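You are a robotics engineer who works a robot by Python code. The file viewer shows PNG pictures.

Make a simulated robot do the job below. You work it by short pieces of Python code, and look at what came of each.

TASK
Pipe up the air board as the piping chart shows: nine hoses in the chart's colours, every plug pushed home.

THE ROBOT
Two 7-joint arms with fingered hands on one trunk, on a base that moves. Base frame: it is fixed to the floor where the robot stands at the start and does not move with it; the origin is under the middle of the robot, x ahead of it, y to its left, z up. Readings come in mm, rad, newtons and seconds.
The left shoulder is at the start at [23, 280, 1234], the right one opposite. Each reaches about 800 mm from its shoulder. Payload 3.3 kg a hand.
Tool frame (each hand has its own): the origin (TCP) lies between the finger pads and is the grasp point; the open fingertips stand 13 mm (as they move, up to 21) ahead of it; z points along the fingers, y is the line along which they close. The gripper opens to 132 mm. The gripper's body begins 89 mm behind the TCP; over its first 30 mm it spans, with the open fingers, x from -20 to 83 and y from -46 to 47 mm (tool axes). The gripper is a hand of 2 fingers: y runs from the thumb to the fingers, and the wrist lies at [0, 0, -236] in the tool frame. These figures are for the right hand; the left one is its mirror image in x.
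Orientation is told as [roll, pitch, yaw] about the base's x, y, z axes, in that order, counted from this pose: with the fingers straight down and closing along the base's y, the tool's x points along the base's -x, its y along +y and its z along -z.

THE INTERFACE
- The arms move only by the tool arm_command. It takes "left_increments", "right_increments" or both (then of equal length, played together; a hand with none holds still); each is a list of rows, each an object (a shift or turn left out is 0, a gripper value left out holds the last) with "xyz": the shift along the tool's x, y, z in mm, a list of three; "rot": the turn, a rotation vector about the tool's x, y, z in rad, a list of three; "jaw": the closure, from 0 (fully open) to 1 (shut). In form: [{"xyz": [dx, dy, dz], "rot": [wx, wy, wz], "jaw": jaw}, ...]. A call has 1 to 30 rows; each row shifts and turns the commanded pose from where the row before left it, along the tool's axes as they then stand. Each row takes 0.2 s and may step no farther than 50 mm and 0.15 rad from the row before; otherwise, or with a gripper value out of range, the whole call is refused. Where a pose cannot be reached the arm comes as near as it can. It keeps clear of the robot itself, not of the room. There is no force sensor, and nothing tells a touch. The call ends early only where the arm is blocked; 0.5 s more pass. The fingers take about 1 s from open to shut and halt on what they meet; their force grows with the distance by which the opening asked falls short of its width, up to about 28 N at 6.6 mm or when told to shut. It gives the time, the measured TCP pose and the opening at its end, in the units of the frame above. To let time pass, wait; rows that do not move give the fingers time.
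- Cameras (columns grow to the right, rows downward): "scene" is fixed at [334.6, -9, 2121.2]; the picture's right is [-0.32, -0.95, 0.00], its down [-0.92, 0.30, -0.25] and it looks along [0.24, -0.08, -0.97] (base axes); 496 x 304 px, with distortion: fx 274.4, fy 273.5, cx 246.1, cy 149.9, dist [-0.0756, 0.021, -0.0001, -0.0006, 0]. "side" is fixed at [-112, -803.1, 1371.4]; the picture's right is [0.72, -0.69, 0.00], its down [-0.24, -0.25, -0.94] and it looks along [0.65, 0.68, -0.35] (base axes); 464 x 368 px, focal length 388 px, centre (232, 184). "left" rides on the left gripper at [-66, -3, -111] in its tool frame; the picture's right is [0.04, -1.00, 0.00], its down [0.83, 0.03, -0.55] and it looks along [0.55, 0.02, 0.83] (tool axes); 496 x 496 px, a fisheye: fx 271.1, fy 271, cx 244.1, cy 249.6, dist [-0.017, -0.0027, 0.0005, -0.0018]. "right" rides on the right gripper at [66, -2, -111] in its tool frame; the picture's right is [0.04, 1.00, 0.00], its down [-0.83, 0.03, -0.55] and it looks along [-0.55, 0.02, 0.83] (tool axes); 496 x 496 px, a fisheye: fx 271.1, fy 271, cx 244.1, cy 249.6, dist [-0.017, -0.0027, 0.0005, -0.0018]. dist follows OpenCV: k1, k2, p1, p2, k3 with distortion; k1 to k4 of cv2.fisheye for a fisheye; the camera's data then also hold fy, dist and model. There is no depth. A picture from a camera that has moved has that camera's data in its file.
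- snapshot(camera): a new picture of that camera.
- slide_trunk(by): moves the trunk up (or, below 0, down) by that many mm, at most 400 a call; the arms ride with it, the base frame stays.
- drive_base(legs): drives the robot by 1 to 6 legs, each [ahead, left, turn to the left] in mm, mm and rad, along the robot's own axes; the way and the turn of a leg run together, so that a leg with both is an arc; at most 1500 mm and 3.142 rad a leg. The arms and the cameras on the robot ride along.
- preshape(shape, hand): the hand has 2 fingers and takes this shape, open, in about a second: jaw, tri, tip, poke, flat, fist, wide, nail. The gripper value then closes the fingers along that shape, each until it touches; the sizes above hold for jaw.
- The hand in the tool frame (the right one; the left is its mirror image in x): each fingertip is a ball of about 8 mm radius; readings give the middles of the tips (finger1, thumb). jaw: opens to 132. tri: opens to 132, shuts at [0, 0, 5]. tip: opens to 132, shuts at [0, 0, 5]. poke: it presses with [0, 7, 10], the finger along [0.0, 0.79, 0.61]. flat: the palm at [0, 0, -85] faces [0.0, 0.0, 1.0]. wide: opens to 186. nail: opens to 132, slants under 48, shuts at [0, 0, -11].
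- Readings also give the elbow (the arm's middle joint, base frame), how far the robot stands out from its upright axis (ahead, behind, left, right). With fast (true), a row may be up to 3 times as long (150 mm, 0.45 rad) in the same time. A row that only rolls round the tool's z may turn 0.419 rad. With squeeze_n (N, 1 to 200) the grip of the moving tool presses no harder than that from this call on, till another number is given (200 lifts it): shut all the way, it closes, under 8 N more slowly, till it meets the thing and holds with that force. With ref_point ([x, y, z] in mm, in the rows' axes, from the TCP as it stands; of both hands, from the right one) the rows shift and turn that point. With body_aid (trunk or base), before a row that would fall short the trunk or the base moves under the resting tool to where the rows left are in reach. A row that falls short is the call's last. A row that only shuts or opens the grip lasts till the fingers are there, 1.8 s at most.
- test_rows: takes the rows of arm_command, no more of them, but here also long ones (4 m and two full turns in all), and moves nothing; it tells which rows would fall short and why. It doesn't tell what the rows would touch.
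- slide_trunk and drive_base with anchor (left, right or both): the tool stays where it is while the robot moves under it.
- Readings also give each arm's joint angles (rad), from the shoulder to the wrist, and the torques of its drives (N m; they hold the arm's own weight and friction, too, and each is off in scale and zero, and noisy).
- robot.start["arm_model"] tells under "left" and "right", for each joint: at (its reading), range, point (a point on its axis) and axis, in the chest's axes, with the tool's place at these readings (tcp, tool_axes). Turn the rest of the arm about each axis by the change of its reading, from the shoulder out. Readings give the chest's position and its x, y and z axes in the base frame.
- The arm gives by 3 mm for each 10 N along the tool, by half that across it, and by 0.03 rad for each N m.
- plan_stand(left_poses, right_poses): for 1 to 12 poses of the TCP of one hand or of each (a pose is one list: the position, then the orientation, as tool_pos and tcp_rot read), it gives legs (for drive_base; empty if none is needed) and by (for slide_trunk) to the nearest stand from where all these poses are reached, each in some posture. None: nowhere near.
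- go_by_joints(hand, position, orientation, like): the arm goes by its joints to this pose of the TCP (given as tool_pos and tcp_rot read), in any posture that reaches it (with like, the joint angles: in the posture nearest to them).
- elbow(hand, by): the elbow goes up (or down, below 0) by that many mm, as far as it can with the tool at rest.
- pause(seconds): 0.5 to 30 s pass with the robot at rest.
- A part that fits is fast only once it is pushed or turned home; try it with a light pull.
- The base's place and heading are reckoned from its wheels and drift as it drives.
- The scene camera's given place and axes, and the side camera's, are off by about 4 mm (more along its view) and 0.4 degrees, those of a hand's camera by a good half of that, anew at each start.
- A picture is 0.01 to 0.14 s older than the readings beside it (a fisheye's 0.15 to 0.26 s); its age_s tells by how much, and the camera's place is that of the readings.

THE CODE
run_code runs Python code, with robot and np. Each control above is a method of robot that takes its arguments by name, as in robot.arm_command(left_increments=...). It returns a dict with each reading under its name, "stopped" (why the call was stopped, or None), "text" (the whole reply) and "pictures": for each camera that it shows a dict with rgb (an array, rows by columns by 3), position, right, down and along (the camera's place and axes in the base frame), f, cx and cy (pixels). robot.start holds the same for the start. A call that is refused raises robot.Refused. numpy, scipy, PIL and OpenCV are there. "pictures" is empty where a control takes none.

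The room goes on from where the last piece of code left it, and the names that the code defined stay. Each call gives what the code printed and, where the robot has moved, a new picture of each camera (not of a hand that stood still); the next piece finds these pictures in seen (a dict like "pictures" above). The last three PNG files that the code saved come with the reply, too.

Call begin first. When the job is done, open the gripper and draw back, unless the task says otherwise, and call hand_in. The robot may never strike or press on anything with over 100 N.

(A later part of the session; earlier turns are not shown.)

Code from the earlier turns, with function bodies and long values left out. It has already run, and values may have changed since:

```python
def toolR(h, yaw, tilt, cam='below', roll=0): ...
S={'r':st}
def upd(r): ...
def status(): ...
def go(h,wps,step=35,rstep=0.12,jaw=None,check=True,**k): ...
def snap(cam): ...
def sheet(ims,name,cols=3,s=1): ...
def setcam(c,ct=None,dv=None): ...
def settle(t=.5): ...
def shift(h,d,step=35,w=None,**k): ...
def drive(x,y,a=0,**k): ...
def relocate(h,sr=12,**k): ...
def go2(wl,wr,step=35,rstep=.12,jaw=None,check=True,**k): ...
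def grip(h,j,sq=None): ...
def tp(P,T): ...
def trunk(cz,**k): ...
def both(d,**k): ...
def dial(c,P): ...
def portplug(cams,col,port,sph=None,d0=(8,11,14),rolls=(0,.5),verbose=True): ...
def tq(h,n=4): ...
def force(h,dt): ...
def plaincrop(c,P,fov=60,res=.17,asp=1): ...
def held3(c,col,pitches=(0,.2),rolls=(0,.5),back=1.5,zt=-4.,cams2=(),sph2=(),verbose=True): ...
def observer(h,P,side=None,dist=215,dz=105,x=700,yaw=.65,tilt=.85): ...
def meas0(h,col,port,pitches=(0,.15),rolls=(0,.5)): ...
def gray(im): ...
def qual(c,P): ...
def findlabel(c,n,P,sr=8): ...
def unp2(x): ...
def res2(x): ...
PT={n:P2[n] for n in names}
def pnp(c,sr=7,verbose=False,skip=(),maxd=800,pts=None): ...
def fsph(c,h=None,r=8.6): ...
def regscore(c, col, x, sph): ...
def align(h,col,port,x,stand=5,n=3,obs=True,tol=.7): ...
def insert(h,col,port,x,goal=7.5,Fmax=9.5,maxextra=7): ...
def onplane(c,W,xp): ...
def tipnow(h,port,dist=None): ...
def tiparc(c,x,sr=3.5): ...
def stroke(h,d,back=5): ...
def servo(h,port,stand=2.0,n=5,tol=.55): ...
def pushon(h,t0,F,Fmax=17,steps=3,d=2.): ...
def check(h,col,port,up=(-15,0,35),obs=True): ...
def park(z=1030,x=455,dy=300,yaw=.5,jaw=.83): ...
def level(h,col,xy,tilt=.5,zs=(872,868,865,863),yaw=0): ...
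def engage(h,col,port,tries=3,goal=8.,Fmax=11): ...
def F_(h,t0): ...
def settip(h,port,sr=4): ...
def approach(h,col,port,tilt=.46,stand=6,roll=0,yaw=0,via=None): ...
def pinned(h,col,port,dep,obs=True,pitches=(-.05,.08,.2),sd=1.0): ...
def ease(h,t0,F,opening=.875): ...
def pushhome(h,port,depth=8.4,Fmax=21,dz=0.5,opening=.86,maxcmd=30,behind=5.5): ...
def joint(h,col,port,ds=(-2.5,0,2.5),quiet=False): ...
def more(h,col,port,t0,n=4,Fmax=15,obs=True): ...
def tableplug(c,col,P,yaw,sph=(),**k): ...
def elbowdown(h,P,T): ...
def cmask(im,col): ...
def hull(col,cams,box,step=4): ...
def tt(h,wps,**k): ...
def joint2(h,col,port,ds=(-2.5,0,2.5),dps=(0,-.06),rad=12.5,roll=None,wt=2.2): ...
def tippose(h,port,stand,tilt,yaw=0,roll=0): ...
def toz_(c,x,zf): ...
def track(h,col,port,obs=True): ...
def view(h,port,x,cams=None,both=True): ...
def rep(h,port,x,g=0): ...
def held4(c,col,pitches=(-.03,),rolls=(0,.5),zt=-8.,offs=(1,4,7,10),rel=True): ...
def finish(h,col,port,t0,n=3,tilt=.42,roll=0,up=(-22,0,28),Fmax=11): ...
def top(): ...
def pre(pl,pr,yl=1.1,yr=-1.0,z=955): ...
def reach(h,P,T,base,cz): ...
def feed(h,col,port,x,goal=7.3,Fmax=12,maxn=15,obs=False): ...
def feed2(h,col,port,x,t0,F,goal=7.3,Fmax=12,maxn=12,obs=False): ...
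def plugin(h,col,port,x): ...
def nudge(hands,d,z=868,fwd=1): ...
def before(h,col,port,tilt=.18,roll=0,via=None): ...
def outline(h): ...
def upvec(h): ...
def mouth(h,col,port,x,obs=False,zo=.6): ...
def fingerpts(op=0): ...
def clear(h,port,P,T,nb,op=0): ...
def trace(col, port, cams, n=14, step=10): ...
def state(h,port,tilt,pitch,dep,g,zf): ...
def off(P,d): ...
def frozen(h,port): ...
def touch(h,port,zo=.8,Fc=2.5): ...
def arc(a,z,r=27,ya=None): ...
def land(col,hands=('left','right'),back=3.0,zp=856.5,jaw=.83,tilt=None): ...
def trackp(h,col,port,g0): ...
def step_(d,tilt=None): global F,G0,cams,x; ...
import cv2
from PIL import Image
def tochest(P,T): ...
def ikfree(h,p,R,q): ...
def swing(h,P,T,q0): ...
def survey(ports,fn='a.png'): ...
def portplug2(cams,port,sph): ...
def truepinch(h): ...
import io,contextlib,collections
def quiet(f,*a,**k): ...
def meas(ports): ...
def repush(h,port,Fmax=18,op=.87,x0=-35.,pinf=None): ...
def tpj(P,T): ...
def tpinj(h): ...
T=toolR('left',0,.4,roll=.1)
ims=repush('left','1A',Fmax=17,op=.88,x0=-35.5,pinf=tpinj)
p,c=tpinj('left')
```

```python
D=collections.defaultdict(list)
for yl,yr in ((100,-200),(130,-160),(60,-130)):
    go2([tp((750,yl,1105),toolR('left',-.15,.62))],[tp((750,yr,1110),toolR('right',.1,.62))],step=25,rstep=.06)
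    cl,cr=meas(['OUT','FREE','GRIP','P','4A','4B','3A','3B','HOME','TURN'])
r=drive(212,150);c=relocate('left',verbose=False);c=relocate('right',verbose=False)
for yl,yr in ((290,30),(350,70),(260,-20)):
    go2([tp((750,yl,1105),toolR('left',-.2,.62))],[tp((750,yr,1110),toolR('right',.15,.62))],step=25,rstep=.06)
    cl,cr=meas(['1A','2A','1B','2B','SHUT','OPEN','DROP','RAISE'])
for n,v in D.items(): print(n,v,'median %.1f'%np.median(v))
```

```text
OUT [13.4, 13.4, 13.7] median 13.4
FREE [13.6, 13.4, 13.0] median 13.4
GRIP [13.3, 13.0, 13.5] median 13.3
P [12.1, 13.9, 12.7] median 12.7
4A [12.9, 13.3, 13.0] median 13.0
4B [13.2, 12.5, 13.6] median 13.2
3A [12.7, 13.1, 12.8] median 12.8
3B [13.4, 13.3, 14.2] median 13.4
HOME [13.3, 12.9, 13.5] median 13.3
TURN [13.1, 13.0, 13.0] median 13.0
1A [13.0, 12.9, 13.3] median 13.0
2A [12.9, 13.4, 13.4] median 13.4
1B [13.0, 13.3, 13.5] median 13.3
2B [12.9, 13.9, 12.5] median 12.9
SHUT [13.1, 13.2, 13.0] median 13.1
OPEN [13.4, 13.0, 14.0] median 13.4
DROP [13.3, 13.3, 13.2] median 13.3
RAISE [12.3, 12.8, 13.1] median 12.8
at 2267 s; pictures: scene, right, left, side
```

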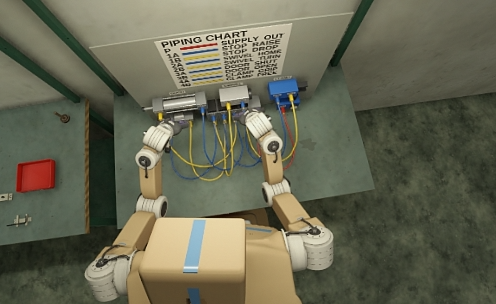

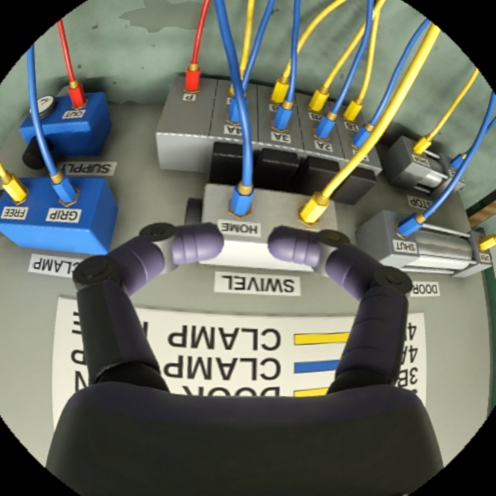

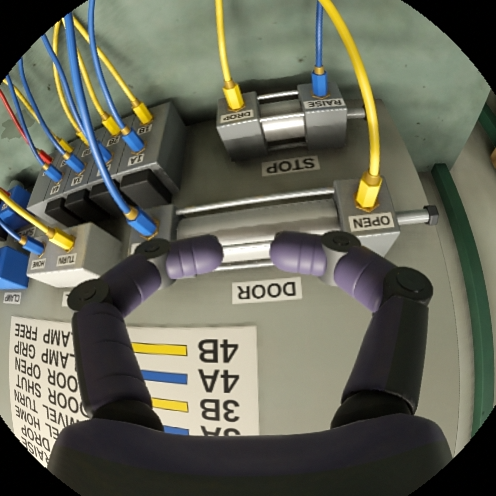

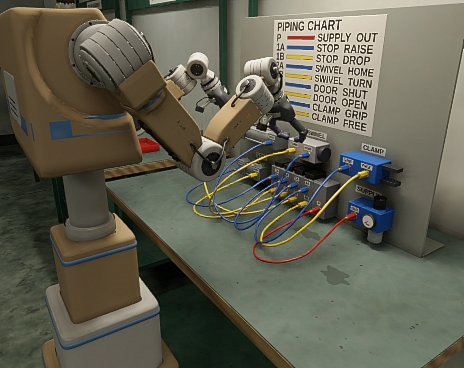

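```python
go2([tp((690,330,1140),toolR('left',0,.75))],[tp((690,-40,1140),toolR('right',0,.75))],step=25,rstep=.06)
r=drive(20,100);print(r['stopped'])
both({'left':[{'jaw':0.0}],'right':[{'jaw':0.0}]});r=upd(robot.pause(seconds=2));status()
c=setcam(snap('right'))
Image.fromarray(cv2.resize(np.ascontiguousarray(c['rgb'][::-1,::-1]),None,fx=2,fy=2,interpolation=cv2.INTER_CUBIC)).save('r.png')
s=snap('side')['rgb']
Image.fromarray(cv2.resize(s[0:280,160:440],None,fx=3.6,fy=3.6,interpolation=cv2.INTER_CUBIC)).save('s.png')
top()
```

```text
None
t 2273.9 base [ 16.87  100.361  -0.002] chest [  22.93   100.647 1340.6  ] out [500.0, 306.0, 335.0, 337.0]
left [ 499.3  275.7 1129.7] z [ 0.684  0.004 -0.73 ] y [ 0.003 -1.    -0.002] w 131.9 q [ 0.46 -0.07 -0.25  2.16 -0.43 -1.91 -0.94] el [ 193.  355. 1095.]
right [ 501.9  -90.4 1132.8] z [ 0.685  0.006 -0.728] y [-0.007  1.     0.001] w 131.3 q [ 0.45 -0.09 -0.18  2.17 -0.44 -1.9  -1.02] el [ 177. -146. 1092.]
at 2274 s; pictures: scene, right, left, side, r.png, s.png, t.png
```

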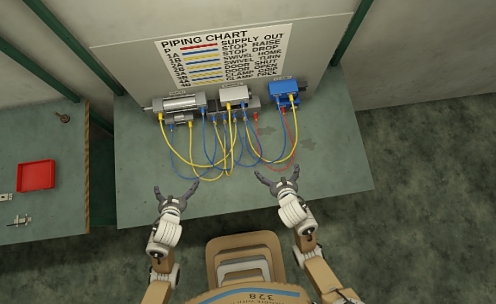

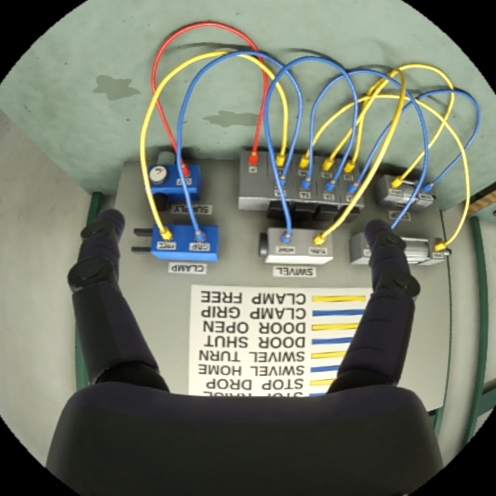

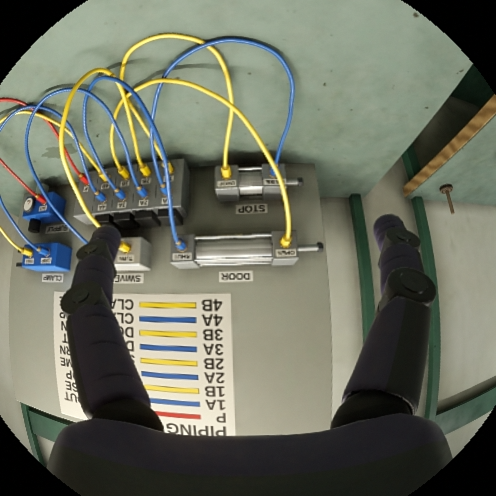

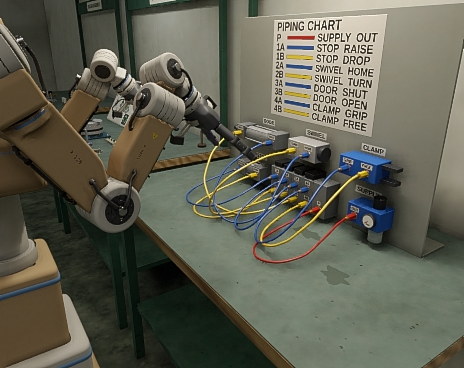

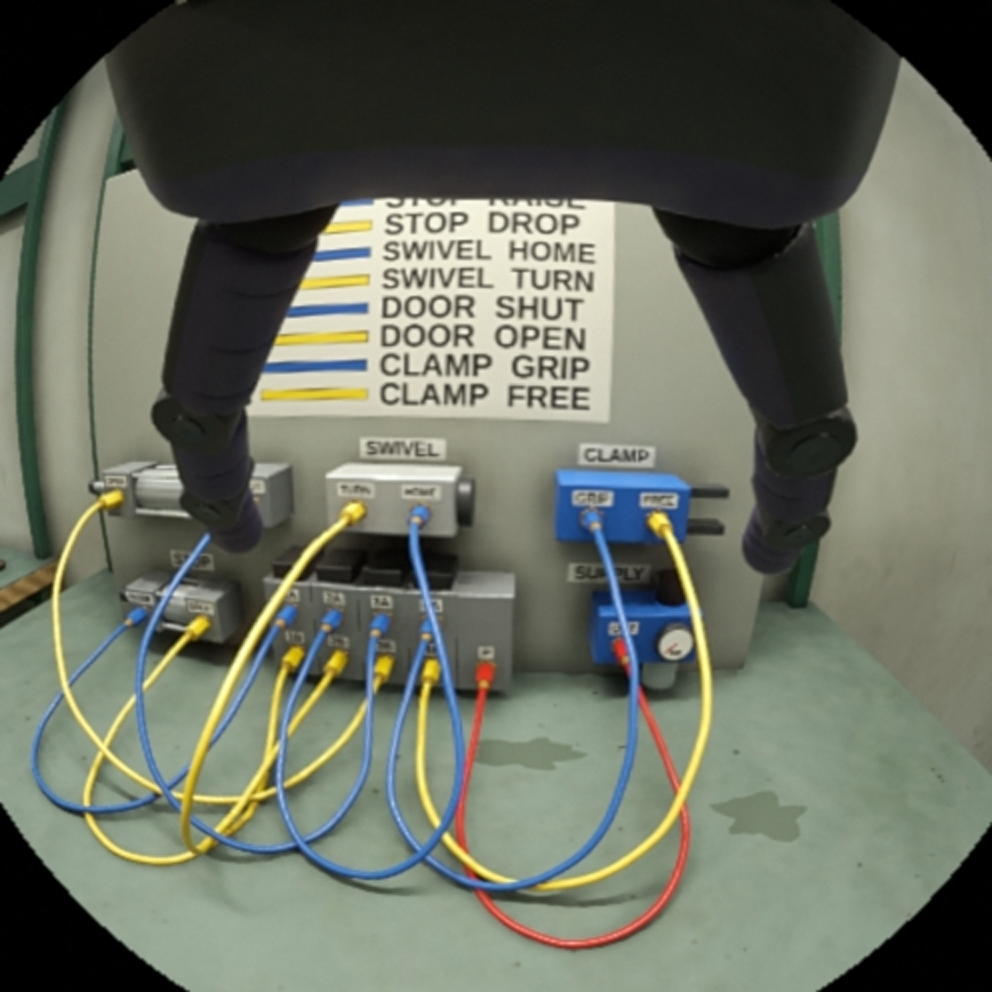

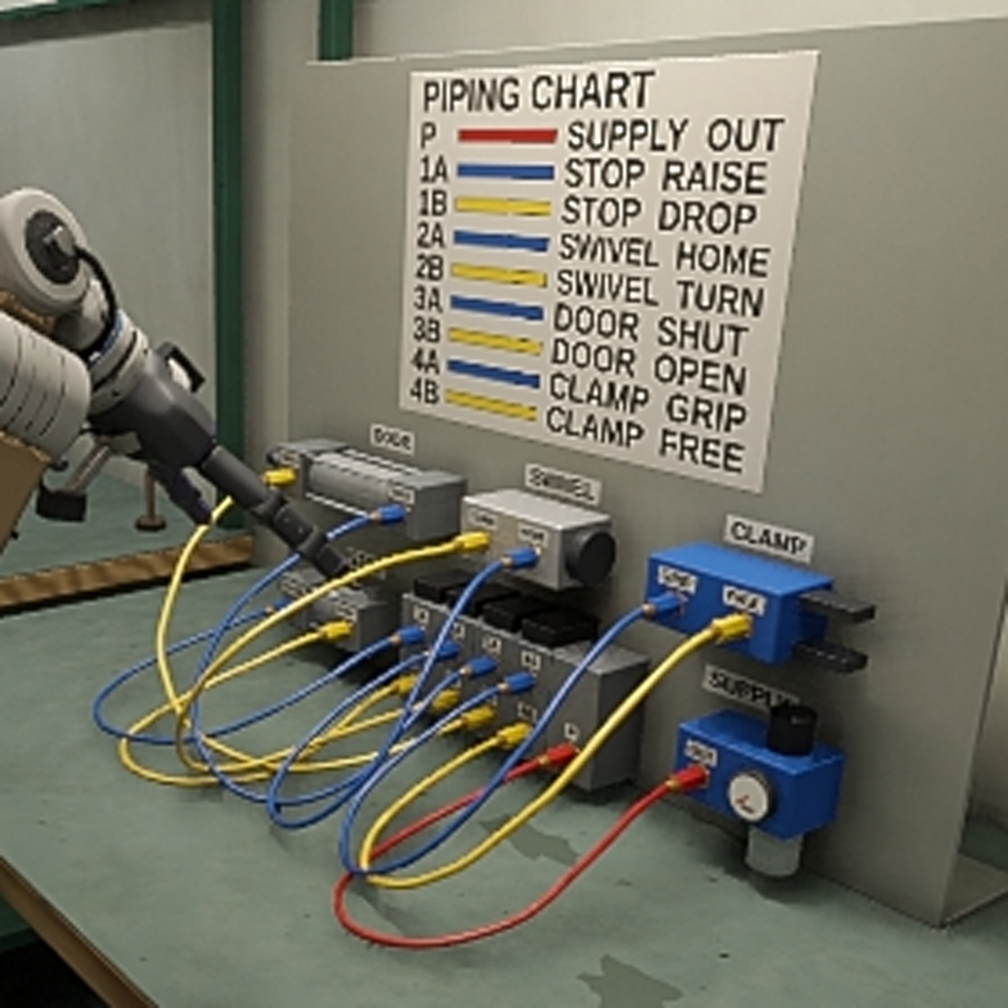

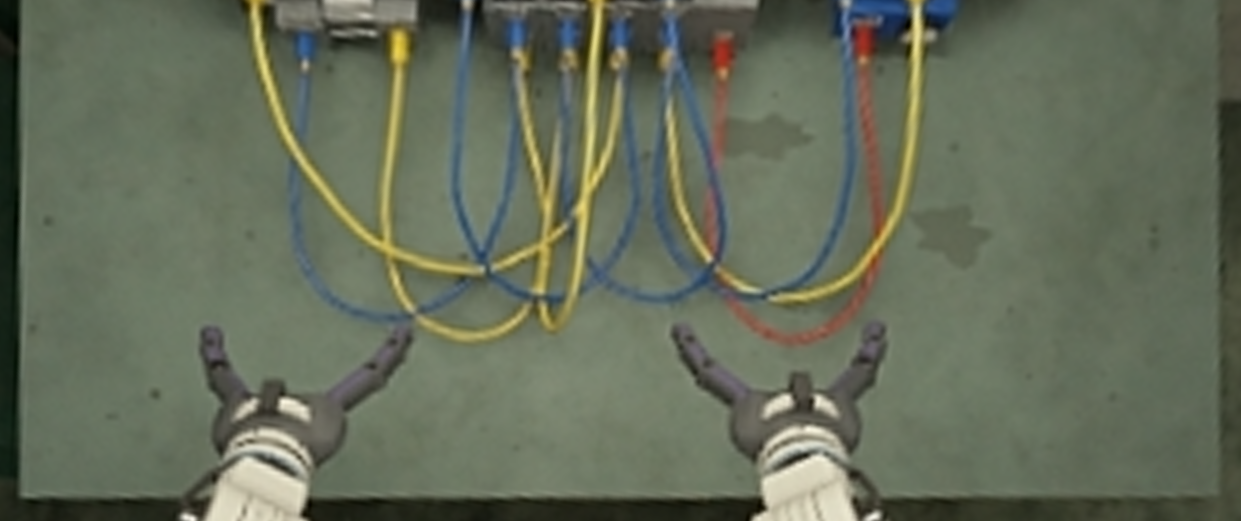

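Request:
hand_in()

```text
Handed in.
```

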